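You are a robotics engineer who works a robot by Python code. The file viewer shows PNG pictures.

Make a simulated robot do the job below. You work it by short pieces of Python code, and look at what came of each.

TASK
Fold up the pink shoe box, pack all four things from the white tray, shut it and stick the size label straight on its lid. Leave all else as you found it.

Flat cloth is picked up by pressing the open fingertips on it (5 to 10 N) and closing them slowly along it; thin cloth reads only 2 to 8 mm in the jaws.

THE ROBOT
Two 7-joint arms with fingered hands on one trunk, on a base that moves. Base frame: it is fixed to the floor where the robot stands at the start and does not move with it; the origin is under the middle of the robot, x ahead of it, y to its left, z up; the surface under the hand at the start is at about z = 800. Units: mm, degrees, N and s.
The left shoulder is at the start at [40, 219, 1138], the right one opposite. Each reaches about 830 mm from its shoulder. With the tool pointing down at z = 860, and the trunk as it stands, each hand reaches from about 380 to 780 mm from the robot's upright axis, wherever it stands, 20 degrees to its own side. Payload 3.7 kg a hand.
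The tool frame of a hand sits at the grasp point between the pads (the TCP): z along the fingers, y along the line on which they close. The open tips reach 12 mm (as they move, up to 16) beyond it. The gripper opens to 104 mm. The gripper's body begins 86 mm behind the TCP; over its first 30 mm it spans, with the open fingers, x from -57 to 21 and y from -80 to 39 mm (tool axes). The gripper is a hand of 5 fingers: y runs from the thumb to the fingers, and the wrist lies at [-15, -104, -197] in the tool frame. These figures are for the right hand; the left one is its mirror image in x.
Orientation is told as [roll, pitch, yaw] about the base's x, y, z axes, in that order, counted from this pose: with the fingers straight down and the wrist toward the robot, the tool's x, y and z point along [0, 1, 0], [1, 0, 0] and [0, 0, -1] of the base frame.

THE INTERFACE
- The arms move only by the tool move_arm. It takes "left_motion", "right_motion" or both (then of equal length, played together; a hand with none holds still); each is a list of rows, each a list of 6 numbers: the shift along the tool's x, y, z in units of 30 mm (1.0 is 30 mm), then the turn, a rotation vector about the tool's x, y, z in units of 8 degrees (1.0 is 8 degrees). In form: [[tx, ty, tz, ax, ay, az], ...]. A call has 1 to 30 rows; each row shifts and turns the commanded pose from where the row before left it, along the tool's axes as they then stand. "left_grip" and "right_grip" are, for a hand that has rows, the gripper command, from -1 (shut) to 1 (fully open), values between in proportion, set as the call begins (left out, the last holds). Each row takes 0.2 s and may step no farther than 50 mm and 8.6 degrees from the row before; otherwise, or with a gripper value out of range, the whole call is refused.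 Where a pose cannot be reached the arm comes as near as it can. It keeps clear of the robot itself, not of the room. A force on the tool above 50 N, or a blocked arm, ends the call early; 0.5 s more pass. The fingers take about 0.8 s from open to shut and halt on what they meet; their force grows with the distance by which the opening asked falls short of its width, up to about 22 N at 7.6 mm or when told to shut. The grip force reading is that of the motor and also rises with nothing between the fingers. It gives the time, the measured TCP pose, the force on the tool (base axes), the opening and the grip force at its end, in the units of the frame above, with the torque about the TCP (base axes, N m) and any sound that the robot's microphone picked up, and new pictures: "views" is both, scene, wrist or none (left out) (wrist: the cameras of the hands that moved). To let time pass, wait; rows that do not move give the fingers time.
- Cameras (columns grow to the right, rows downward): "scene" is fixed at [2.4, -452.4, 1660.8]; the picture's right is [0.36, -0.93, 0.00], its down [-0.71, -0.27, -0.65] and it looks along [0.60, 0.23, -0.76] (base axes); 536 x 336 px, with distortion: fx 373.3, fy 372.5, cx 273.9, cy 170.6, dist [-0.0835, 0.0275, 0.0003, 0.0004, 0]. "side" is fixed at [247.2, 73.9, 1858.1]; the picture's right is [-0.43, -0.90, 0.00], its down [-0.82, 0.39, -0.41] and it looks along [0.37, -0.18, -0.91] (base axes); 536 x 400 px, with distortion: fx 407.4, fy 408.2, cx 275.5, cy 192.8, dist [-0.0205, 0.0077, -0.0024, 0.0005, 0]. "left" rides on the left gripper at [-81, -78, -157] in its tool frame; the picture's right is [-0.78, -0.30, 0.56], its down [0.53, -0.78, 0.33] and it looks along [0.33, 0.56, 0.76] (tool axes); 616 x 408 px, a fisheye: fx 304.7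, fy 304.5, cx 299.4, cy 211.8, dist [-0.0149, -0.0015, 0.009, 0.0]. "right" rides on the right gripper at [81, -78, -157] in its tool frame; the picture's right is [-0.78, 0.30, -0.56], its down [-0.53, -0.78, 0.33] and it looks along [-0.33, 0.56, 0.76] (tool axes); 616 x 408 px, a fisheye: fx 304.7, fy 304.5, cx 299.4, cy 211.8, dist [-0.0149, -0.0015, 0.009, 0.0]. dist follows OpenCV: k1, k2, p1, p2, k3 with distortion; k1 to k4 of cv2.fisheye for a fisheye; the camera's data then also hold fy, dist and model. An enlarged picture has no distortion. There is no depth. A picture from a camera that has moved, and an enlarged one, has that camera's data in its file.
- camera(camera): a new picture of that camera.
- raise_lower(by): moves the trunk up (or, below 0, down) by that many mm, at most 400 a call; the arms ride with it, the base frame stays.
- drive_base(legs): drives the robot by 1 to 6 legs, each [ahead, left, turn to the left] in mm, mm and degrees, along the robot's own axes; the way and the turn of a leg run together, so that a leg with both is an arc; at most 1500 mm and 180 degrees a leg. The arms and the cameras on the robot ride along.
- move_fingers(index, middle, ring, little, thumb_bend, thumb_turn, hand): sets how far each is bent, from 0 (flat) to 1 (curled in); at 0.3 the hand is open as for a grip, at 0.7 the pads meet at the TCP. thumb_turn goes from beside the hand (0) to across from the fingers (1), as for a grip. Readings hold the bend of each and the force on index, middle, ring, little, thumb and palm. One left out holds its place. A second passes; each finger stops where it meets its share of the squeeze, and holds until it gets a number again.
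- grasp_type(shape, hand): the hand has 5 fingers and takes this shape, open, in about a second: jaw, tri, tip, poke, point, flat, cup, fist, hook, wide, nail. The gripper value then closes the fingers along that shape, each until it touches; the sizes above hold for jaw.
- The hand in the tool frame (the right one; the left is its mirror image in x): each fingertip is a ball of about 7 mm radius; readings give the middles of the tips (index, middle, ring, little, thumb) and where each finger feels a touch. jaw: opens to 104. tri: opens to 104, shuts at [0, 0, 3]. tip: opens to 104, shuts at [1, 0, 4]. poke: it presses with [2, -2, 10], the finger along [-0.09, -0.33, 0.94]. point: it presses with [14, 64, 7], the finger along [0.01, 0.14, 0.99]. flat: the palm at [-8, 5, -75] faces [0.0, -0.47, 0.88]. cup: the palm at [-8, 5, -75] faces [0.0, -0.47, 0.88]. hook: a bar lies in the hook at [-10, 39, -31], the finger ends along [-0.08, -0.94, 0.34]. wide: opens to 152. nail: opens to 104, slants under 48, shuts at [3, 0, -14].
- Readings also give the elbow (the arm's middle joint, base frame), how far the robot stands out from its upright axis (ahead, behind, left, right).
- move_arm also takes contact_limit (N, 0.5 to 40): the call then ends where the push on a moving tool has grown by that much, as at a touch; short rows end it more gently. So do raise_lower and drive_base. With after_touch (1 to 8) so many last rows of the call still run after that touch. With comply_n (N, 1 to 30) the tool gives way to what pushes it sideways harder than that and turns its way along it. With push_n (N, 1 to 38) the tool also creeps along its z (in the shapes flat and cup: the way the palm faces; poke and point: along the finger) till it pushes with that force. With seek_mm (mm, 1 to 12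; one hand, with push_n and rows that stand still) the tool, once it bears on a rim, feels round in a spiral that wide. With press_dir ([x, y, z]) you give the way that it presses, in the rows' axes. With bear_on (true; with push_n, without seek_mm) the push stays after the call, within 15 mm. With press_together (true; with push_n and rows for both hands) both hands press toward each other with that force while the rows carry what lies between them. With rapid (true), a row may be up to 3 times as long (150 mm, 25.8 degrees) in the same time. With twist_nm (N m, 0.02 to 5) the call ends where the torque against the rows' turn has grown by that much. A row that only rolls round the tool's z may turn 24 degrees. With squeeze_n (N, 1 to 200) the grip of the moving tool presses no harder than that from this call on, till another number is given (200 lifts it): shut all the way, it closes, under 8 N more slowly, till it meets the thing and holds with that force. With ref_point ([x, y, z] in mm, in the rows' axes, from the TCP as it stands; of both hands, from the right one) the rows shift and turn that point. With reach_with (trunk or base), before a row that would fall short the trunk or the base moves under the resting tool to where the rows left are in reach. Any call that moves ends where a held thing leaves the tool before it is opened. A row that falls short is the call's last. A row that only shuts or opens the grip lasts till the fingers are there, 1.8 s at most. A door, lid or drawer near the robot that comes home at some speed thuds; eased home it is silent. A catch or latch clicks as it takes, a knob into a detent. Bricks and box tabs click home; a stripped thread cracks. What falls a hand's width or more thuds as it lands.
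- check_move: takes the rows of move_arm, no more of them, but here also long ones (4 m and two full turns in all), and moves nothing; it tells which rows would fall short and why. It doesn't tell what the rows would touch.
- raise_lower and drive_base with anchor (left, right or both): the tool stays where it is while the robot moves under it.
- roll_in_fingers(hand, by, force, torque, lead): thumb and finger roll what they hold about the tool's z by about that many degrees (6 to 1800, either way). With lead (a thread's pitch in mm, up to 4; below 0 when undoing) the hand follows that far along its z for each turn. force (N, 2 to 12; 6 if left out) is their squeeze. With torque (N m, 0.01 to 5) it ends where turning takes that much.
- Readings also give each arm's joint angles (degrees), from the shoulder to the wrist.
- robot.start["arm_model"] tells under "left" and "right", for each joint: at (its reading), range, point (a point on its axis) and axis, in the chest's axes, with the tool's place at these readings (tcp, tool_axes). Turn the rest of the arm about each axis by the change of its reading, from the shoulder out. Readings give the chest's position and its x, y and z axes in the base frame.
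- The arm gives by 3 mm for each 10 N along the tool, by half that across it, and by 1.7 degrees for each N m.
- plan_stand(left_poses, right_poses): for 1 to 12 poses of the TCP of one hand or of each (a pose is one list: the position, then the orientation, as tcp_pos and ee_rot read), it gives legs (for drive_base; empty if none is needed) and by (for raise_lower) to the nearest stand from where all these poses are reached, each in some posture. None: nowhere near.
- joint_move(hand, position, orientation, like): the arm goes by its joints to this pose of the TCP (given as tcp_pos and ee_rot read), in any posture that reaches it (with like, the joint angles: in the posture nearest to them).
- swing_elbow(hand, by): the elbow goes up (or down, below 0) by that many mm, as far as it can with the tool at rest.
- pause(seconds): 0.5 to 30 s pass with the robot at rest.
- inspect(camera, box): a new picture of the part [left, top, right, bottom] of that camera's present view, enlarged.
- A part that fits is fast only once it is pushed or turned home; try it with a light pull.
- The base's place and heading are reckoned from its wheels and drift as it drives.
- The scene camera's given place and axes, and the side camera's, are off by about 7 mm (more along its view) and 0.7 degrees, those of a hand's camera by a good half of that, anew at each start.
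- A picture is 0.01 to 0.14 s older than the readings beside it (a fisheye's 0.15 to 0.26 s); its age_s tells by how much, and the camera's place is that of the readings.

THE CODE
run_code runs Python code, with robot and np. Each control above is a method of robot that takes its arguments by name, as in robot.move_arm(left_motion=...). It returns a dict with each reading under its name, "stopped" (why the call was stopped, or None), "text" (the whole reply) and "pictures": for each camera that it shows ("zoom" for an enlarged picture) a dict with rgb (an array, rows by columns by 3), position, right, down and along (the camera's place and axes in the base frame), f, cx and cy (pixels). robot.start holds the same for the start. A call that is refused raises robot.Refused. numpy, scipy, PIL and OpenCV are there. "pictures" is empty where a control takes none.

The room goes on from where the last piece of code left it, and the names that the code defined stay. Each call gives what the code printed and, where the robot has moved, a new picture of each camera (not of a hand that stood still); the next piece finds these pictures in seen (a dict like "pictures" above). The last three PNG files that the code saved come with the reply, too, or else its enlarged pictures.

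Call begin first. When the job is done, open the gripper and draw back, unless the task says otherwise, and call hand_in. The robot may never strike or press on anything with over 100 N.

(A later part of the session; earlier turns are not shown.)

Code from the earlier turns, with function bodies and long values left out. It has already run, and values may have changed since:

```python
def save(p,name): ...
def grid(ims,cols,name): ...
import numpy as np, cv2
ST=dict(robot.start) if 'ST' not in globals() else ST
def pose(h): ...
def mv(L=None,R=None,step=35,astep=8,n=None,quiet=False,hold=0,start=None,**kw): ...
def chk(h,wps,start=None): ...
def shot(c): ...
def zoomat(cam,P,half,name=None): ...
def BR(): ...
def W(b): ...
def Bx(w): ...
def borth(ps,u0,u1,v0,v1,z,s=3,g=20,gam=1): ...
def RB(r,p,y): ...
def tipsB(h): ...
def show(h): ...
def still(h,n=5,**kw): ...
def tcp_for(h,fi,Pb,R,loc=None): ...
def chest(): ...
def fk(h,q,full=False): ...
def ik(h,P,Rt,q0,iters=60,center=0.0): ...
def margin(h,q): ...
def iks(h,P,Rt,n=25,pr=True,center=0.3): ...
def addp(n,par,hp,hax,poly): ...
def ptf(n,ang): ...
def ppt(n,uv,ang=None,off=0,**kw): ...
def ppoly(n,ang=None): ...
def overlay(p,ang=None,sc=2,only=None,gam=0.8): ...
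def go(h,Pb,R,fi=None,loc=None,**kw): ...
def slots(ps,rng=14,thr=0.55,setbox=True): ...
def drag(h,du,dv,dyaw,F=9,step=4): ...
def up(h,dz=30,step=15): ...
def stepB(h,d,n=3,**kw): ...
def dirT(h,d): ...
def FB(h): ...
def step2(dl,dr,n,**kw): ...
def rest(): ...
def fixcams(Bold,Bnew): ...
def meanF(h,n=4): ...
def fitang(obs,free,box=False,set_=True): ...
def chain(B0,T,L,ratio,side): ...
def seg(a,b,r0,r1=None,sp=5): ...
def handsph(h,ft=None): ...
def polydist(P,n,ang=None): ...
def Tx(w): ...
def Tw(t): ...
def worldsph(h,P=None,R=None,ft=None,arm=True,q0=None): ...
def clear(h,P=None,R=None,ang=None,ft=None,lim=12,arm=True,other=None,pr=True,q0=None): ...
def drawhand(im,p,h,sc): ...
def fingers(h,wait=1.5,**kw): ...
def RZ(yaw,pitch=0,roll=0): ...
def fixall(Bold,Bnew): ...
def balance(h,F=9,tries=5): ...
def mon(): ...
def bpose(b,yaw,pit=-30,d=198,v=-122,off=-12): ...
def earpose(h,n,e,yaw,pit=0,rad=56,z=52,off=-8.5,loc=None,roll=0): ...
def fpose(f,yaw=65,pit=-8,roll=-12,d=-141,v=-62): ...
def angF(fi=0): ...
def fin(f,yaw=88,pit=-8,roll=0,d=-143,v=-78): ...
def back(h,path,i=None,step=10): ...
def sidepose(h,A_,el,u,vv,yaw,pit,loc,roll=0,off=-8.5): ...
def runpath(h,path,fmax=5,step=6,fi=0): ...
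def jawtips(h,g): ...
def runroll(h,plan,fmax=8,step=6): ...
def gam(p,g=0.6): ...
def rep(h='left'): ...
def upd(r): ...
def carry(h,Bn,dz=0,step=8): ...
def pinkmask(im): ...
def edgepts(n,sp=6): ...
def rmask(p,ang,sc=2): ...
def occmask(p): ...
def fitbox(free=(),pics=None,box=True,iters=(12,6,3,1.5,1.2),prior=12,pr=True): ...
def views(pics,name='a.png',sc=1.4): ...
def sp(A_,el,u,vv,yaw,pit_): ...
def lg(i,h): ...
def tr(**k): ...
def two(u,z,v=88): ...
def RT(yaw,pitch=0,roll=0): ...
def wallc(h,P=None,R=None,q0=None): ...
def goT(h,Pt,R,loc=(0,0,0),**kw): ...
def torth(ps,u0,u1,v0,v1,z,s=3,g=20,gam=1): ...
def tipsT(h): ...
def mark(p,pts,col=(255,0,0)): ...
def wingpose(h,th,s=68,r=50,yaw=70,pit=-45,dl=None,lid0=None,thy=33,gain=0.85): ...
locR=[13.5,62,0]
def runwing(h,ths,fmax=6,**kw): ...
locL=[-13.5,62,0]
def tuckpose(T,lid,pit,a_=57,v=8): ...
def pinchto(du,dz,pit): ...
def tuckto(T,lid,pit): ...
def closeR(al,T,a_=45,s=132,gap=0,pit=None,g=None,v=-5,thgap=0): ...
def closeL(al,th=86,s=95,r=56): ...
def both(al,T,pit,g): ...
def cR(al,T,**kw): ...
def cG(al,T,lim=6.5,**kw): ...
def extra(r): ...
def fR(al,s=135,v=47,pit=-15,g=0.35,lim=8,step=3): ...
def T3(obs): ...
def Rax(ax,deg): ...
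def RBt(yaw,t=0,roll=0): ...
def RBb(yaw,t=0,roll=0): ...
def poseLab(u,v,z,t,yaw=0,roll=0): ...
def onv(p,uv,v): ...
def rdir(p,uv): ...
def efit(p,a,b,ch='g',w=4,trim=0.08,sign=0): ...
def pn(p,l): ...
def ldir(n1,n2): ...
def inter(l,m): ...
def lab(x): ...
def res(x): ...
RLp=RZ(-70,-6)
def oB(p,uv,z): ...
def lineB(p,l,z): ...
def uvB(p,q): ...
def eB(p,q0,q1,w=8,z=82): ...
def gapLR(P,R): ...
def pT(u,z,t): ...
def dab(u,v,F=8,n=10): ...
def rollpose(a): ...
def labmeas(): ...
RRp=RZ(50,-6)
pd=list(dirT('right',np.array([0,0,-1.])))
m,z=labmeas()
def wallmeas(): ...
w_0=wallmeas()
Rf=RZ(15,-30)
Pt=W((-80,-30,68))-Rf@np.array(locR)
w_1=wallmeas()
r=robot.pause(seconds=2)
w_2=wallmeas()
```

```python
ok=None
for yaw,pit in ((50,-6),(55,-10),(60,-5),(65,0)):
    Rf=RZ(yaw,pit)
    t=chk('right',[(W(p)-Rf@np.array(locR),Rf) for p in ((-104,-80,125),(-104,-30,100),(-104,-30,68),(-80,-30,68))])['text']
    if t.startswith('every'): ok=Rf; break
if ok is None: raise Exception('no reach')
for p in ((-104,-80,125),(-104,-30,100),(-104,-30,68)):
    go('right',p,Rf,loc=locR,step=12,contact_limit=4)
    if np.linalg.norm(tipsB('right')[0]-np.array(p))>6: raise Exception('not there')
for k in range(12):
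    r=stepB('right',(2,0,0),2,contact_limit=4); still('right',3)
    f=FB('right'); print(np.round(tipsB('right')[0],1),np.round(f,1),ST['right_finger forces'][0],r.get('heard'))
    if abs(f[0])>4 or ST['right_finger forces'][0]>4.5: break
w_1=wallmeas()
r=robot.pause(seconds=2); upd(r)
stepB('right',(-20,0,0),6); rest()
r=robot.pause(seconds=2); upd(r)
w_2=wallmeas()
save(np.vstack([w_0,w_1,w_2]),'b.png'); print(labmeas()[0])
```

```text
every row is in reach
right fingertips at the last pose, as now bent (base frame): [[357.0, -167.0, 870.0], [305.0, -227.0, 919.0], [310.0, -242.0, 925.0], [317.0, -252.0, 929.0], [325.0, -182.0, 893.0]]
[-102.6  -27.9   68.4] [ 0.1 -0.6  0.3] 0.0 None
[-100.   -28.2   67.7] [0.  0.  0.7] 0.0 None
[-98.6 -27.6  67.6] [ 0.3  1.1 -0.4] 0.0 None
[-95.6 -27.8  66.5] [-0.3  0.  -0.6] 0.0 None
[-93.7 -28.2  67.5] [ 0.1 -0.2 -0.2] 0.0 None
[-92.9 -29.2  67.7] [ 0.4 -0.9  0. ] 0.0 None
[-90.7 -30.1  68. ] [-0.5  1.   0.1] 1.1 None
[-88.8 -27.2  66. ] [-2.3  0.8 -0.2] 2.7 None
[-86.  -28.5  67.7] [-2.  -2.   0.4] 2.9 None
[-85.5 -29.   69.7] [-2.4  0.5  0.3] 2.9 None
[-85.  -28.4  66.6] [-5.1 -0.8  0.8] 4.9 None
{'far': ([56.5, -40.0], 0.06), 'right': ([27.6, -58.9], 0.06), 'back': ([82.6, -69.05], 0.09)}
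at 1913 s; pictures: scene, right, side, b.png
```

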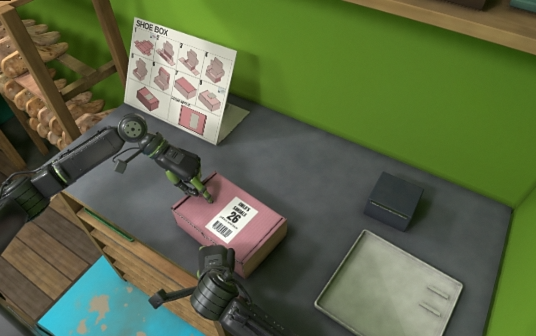

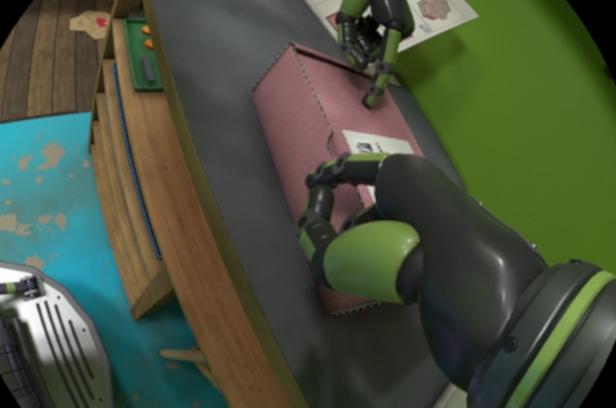

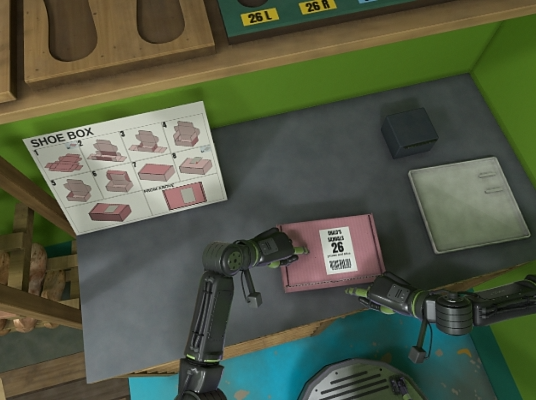

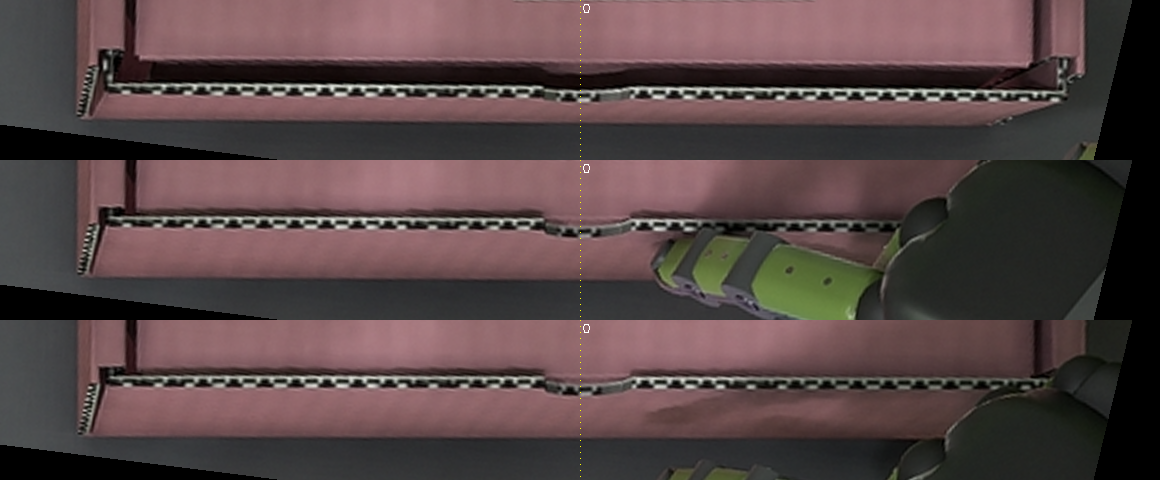

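```python
go('right',(-104,-60,125),Rf,loc=locR,step=15,contact_limit=4)
go('right',(-30,-230,190),RZ(35,-20),loc=locR)
stepB('left',(0,0,30),6)
go('left',(20,170,170),RLp,loc=locL)
go('left',(60,240,110),RZ(-80,-40),loc=locL)
r=robot.pause(seconds=5); upd(r)
z3=zoomat('side',W((0,0,80)),150); z4=zoomat('scene',W((0,0,50)),170); z2=zoomat('left',W((0,115,45)),110); z1=zoomat('right',W((0,-40,50)),150)
save(borth([z3],-100,110,-145,145,80,4,20),'b.png')
grid([gam(z['rgb'],0.8) for z in (z1,z2,z4)],2,'a.png')
```

```text
> left hand out of reach, approached as far as the arm can: row 3 (row 3: the arm is stretched; short by 17.0 mm and 4.0 degrees)
at 1927 s; pictures: scene, right, left, side, b.png, a.png
```

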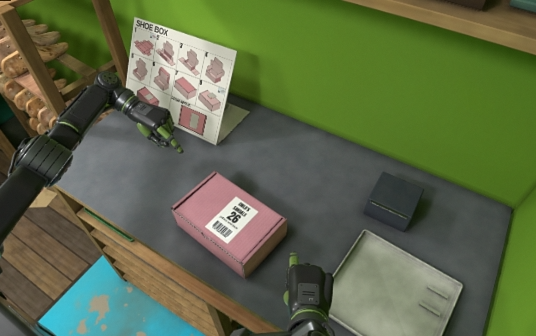

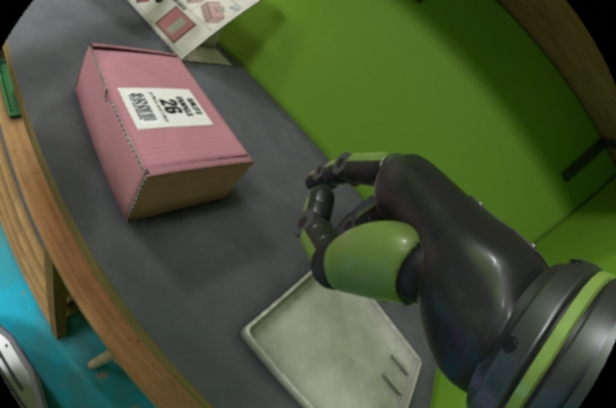

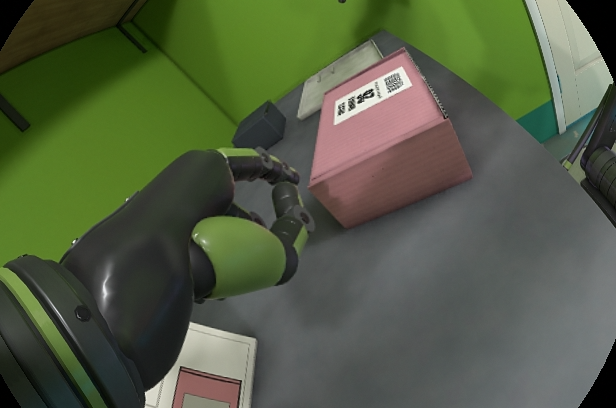

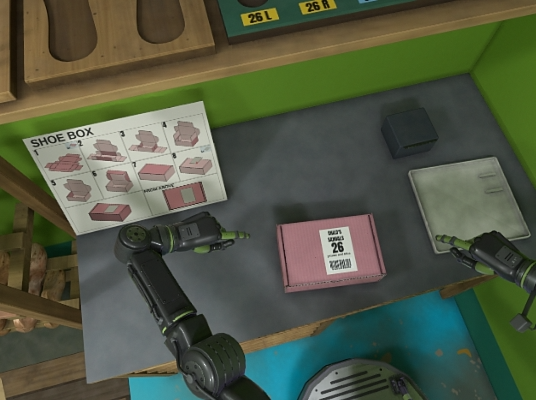

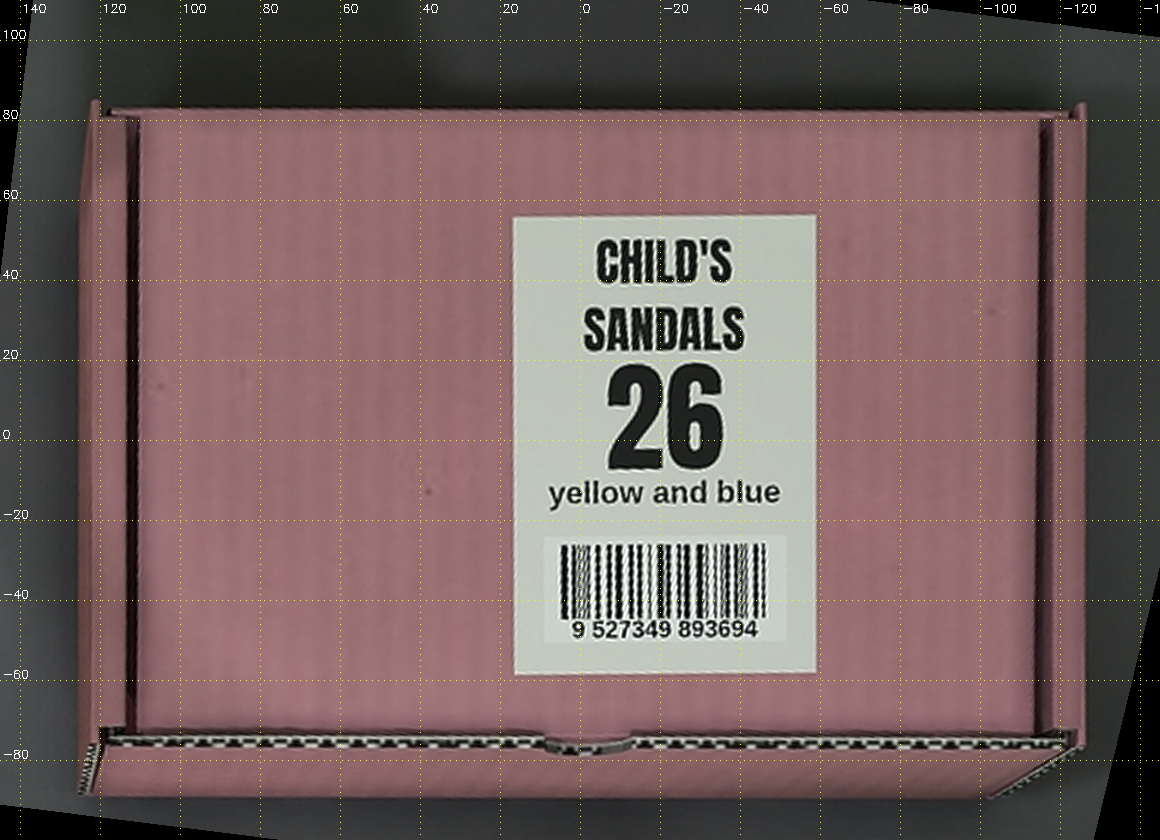

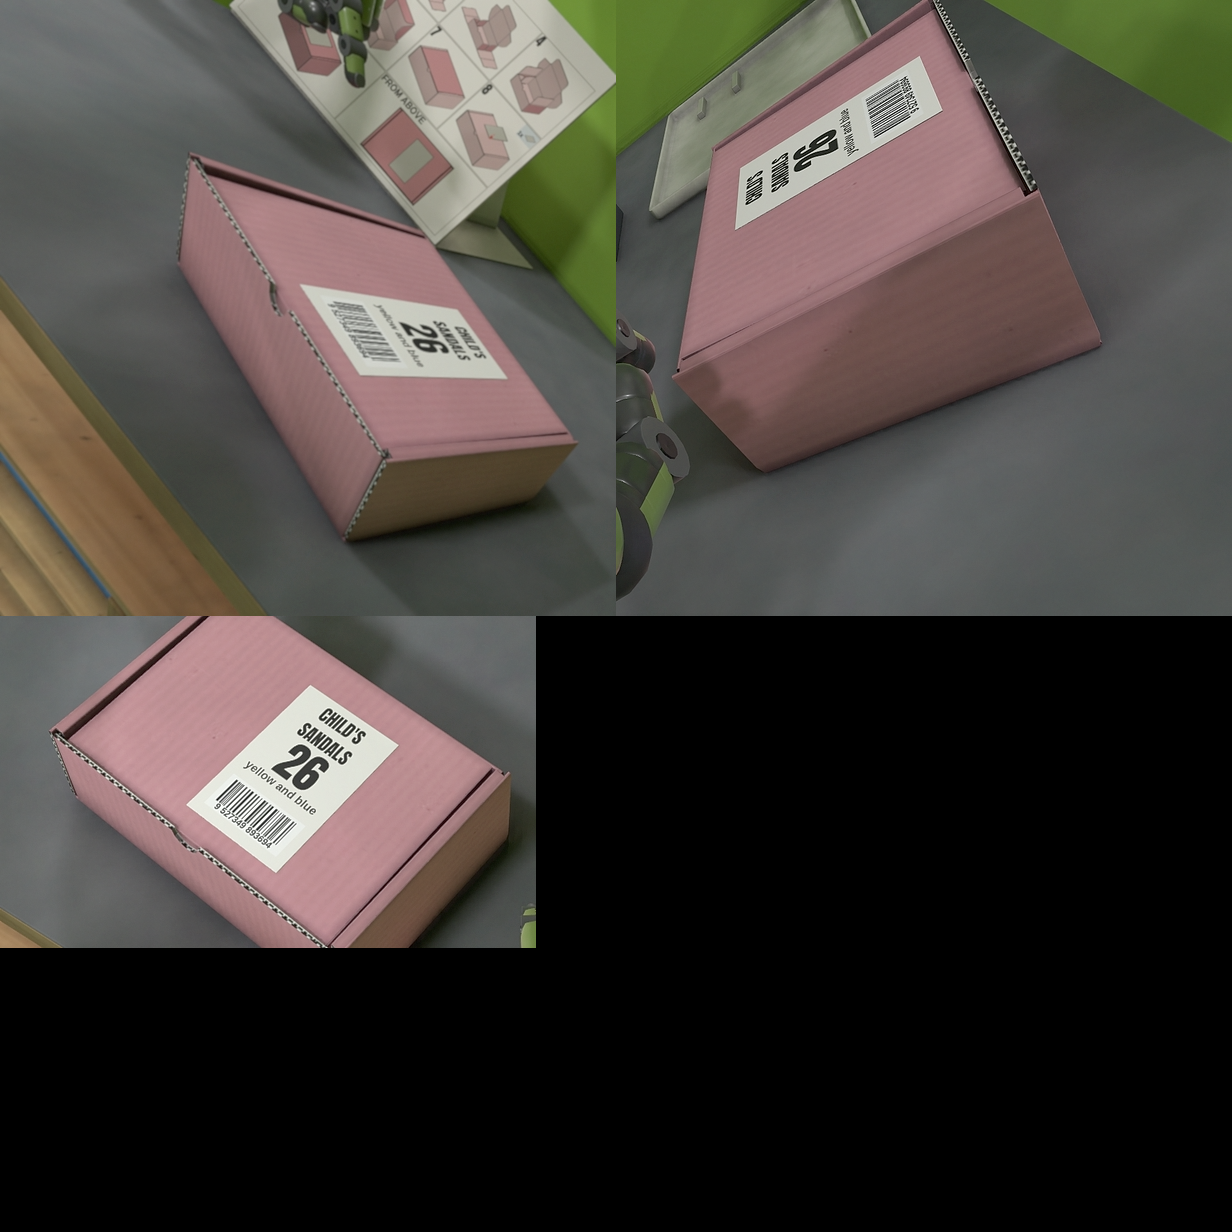

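```python
go('left',(-30,240,230),RZ(-60,-30),loc=locL)
Rr=RT(15,-40); Pt=Tw((30,-300,230)); print(wallc('right',Pt,Rr)); t=chk('right',[(Pt,Rr)])['text']
if t.startswith('every'): mv(R=[(Pt,Rr)],step=25)
for h in ('left','right'):
    r=robot.grasp_type(shape='jaw',hand=h); upd(r)
still('left',5,left_grip=1); still('right',5,right_grip=1,squeeze_n=200)
r=robot.pause(seconds=15); upd(r)
print(ST['left_opening'],ST['right_opening'],ST['left_finger forces'],ST['right_finger forces'],r.get('heard'),np.round(Bx(pose('left')[0])),np.round(Bx(pose('right')[0])))
z3=zoomat('side',W((0,0,80)),150)
for nm,q0,q1 in (('label far',(56.3,14),(56.3,-56)),('label near',(-58.3,14),(-58.3,-56)),('lid back',(82.8,105),(82.6,-108))):
    print(nm,eB(z3,q0,q1,4,80))
s0=robot.start['pictures']; s1=shot('side'); s2=shot('scene')
grid([s0['side']['rgb'] if 'side' in s0 else s1['rgb'],s1['rgb'],s0['scene']['rgb'],s2['rgb']],2,'a.png')
save(borth([z3],-100,110,-145,145,80,3,40),'b.png')
```

```text
wall elbow 37 elbow 37 e=0.000 m=23
every row is in reach
right fingertips at the last pose, as now bent (base frame): [[484.0, -435.0, 1071.0], [397.0, -465.0, 1070.0], [392.0, -480.0, 1072.0], [391.0, -493.0, 1076.0], [442.0, -434.0, 1071.0]]
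right pos [ 438.2 -452.5 1029.5] rot [  0.4 -40.    4.1] F [-0.6  0.4  0.7] ff [0.  0.  0.  0.1 0.  0.1] open 0.0
   off [-0.4 -2.9 -0.5]
101.6 96.7 [0.0, 0.1, 0.0, 0.1, 0.1, 0.0] [0.0, 0.1, 0.1, 0.0, 0.0, 0.1] None [-49. 296. 199.] [  87. -275.  230.]
label far ((0.0634499359391538, 60), (array([56.2, 14.1, 80. ]), array([ 56.6, -55.9,  80. ]), 'yaw 0.39'))
label near ((0.056625335167589136, 60), (array([-58.5,  14.2,  80. ]), array([-58. , -55.9,  80. ]), 'yaw 0.41'))
lid back ((0.08479358845856513, 60), (array([ 83. , 105.1,  80. ]), array([  82.4, -107.8,   80. ]), 'yaw -0.16'))
at 1953 s; pictures: scene, right, left, side, a.png, b.png
```

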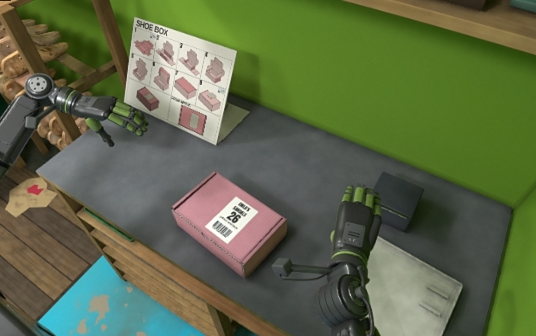

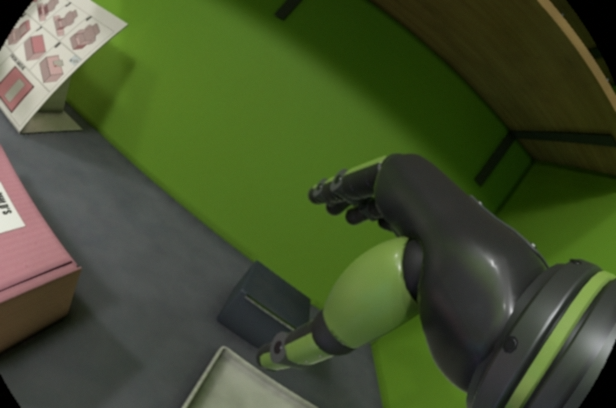

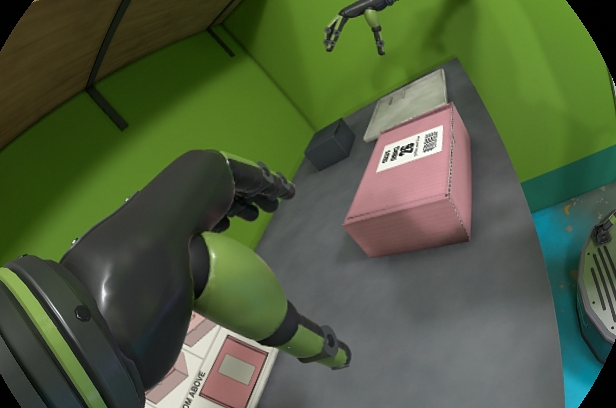

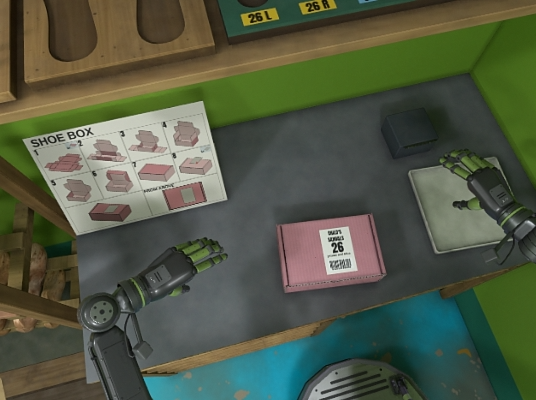

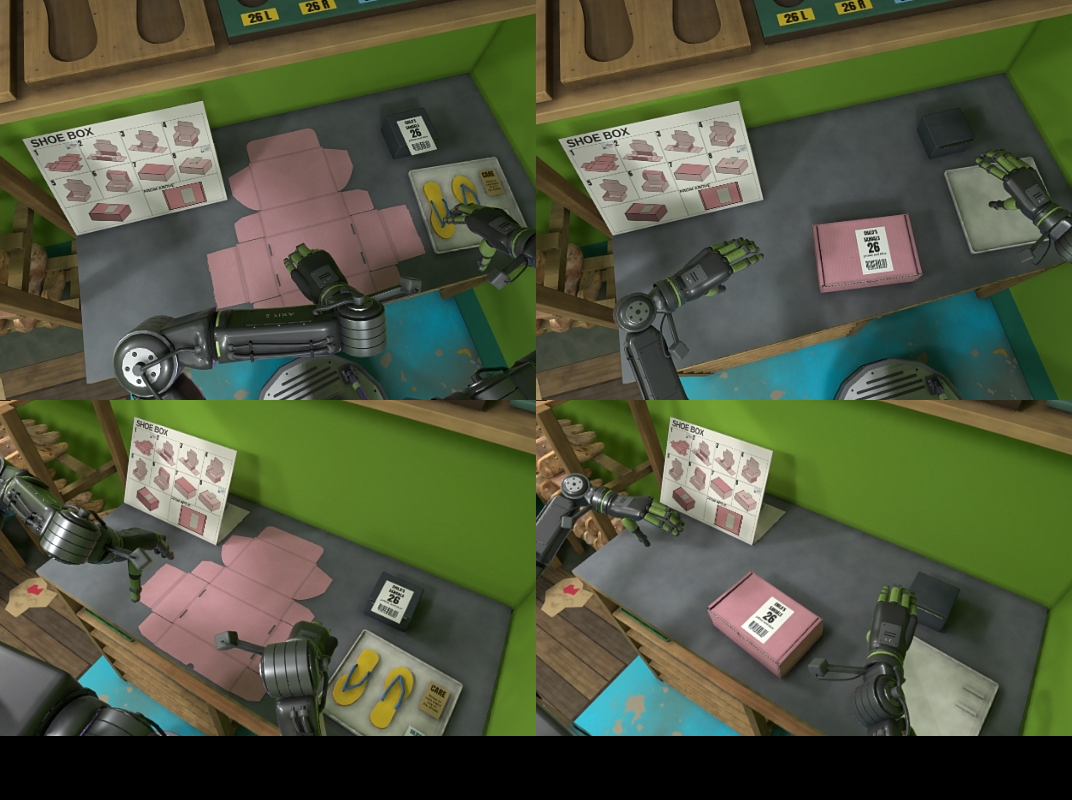

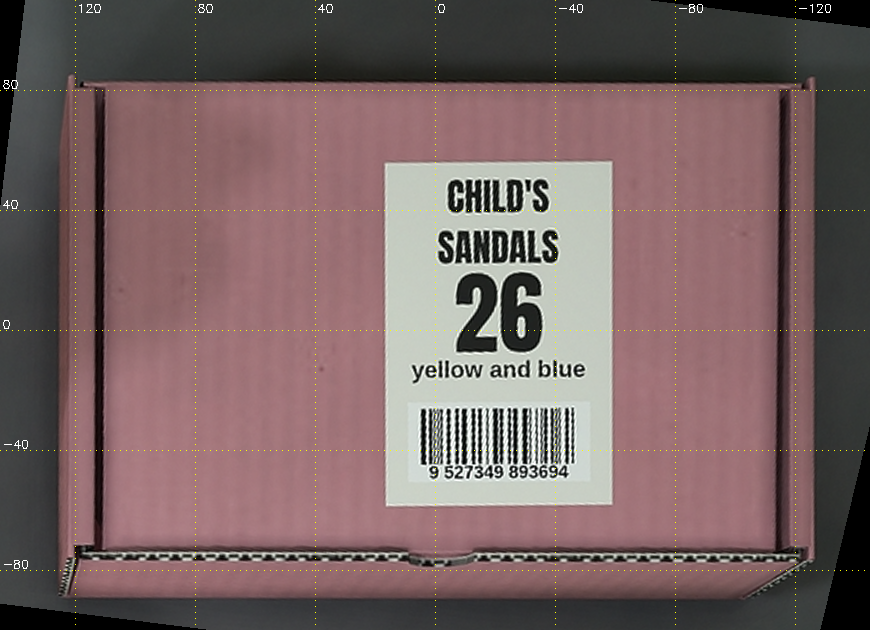

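Request:
hand_in()

```text
Handed in.
```

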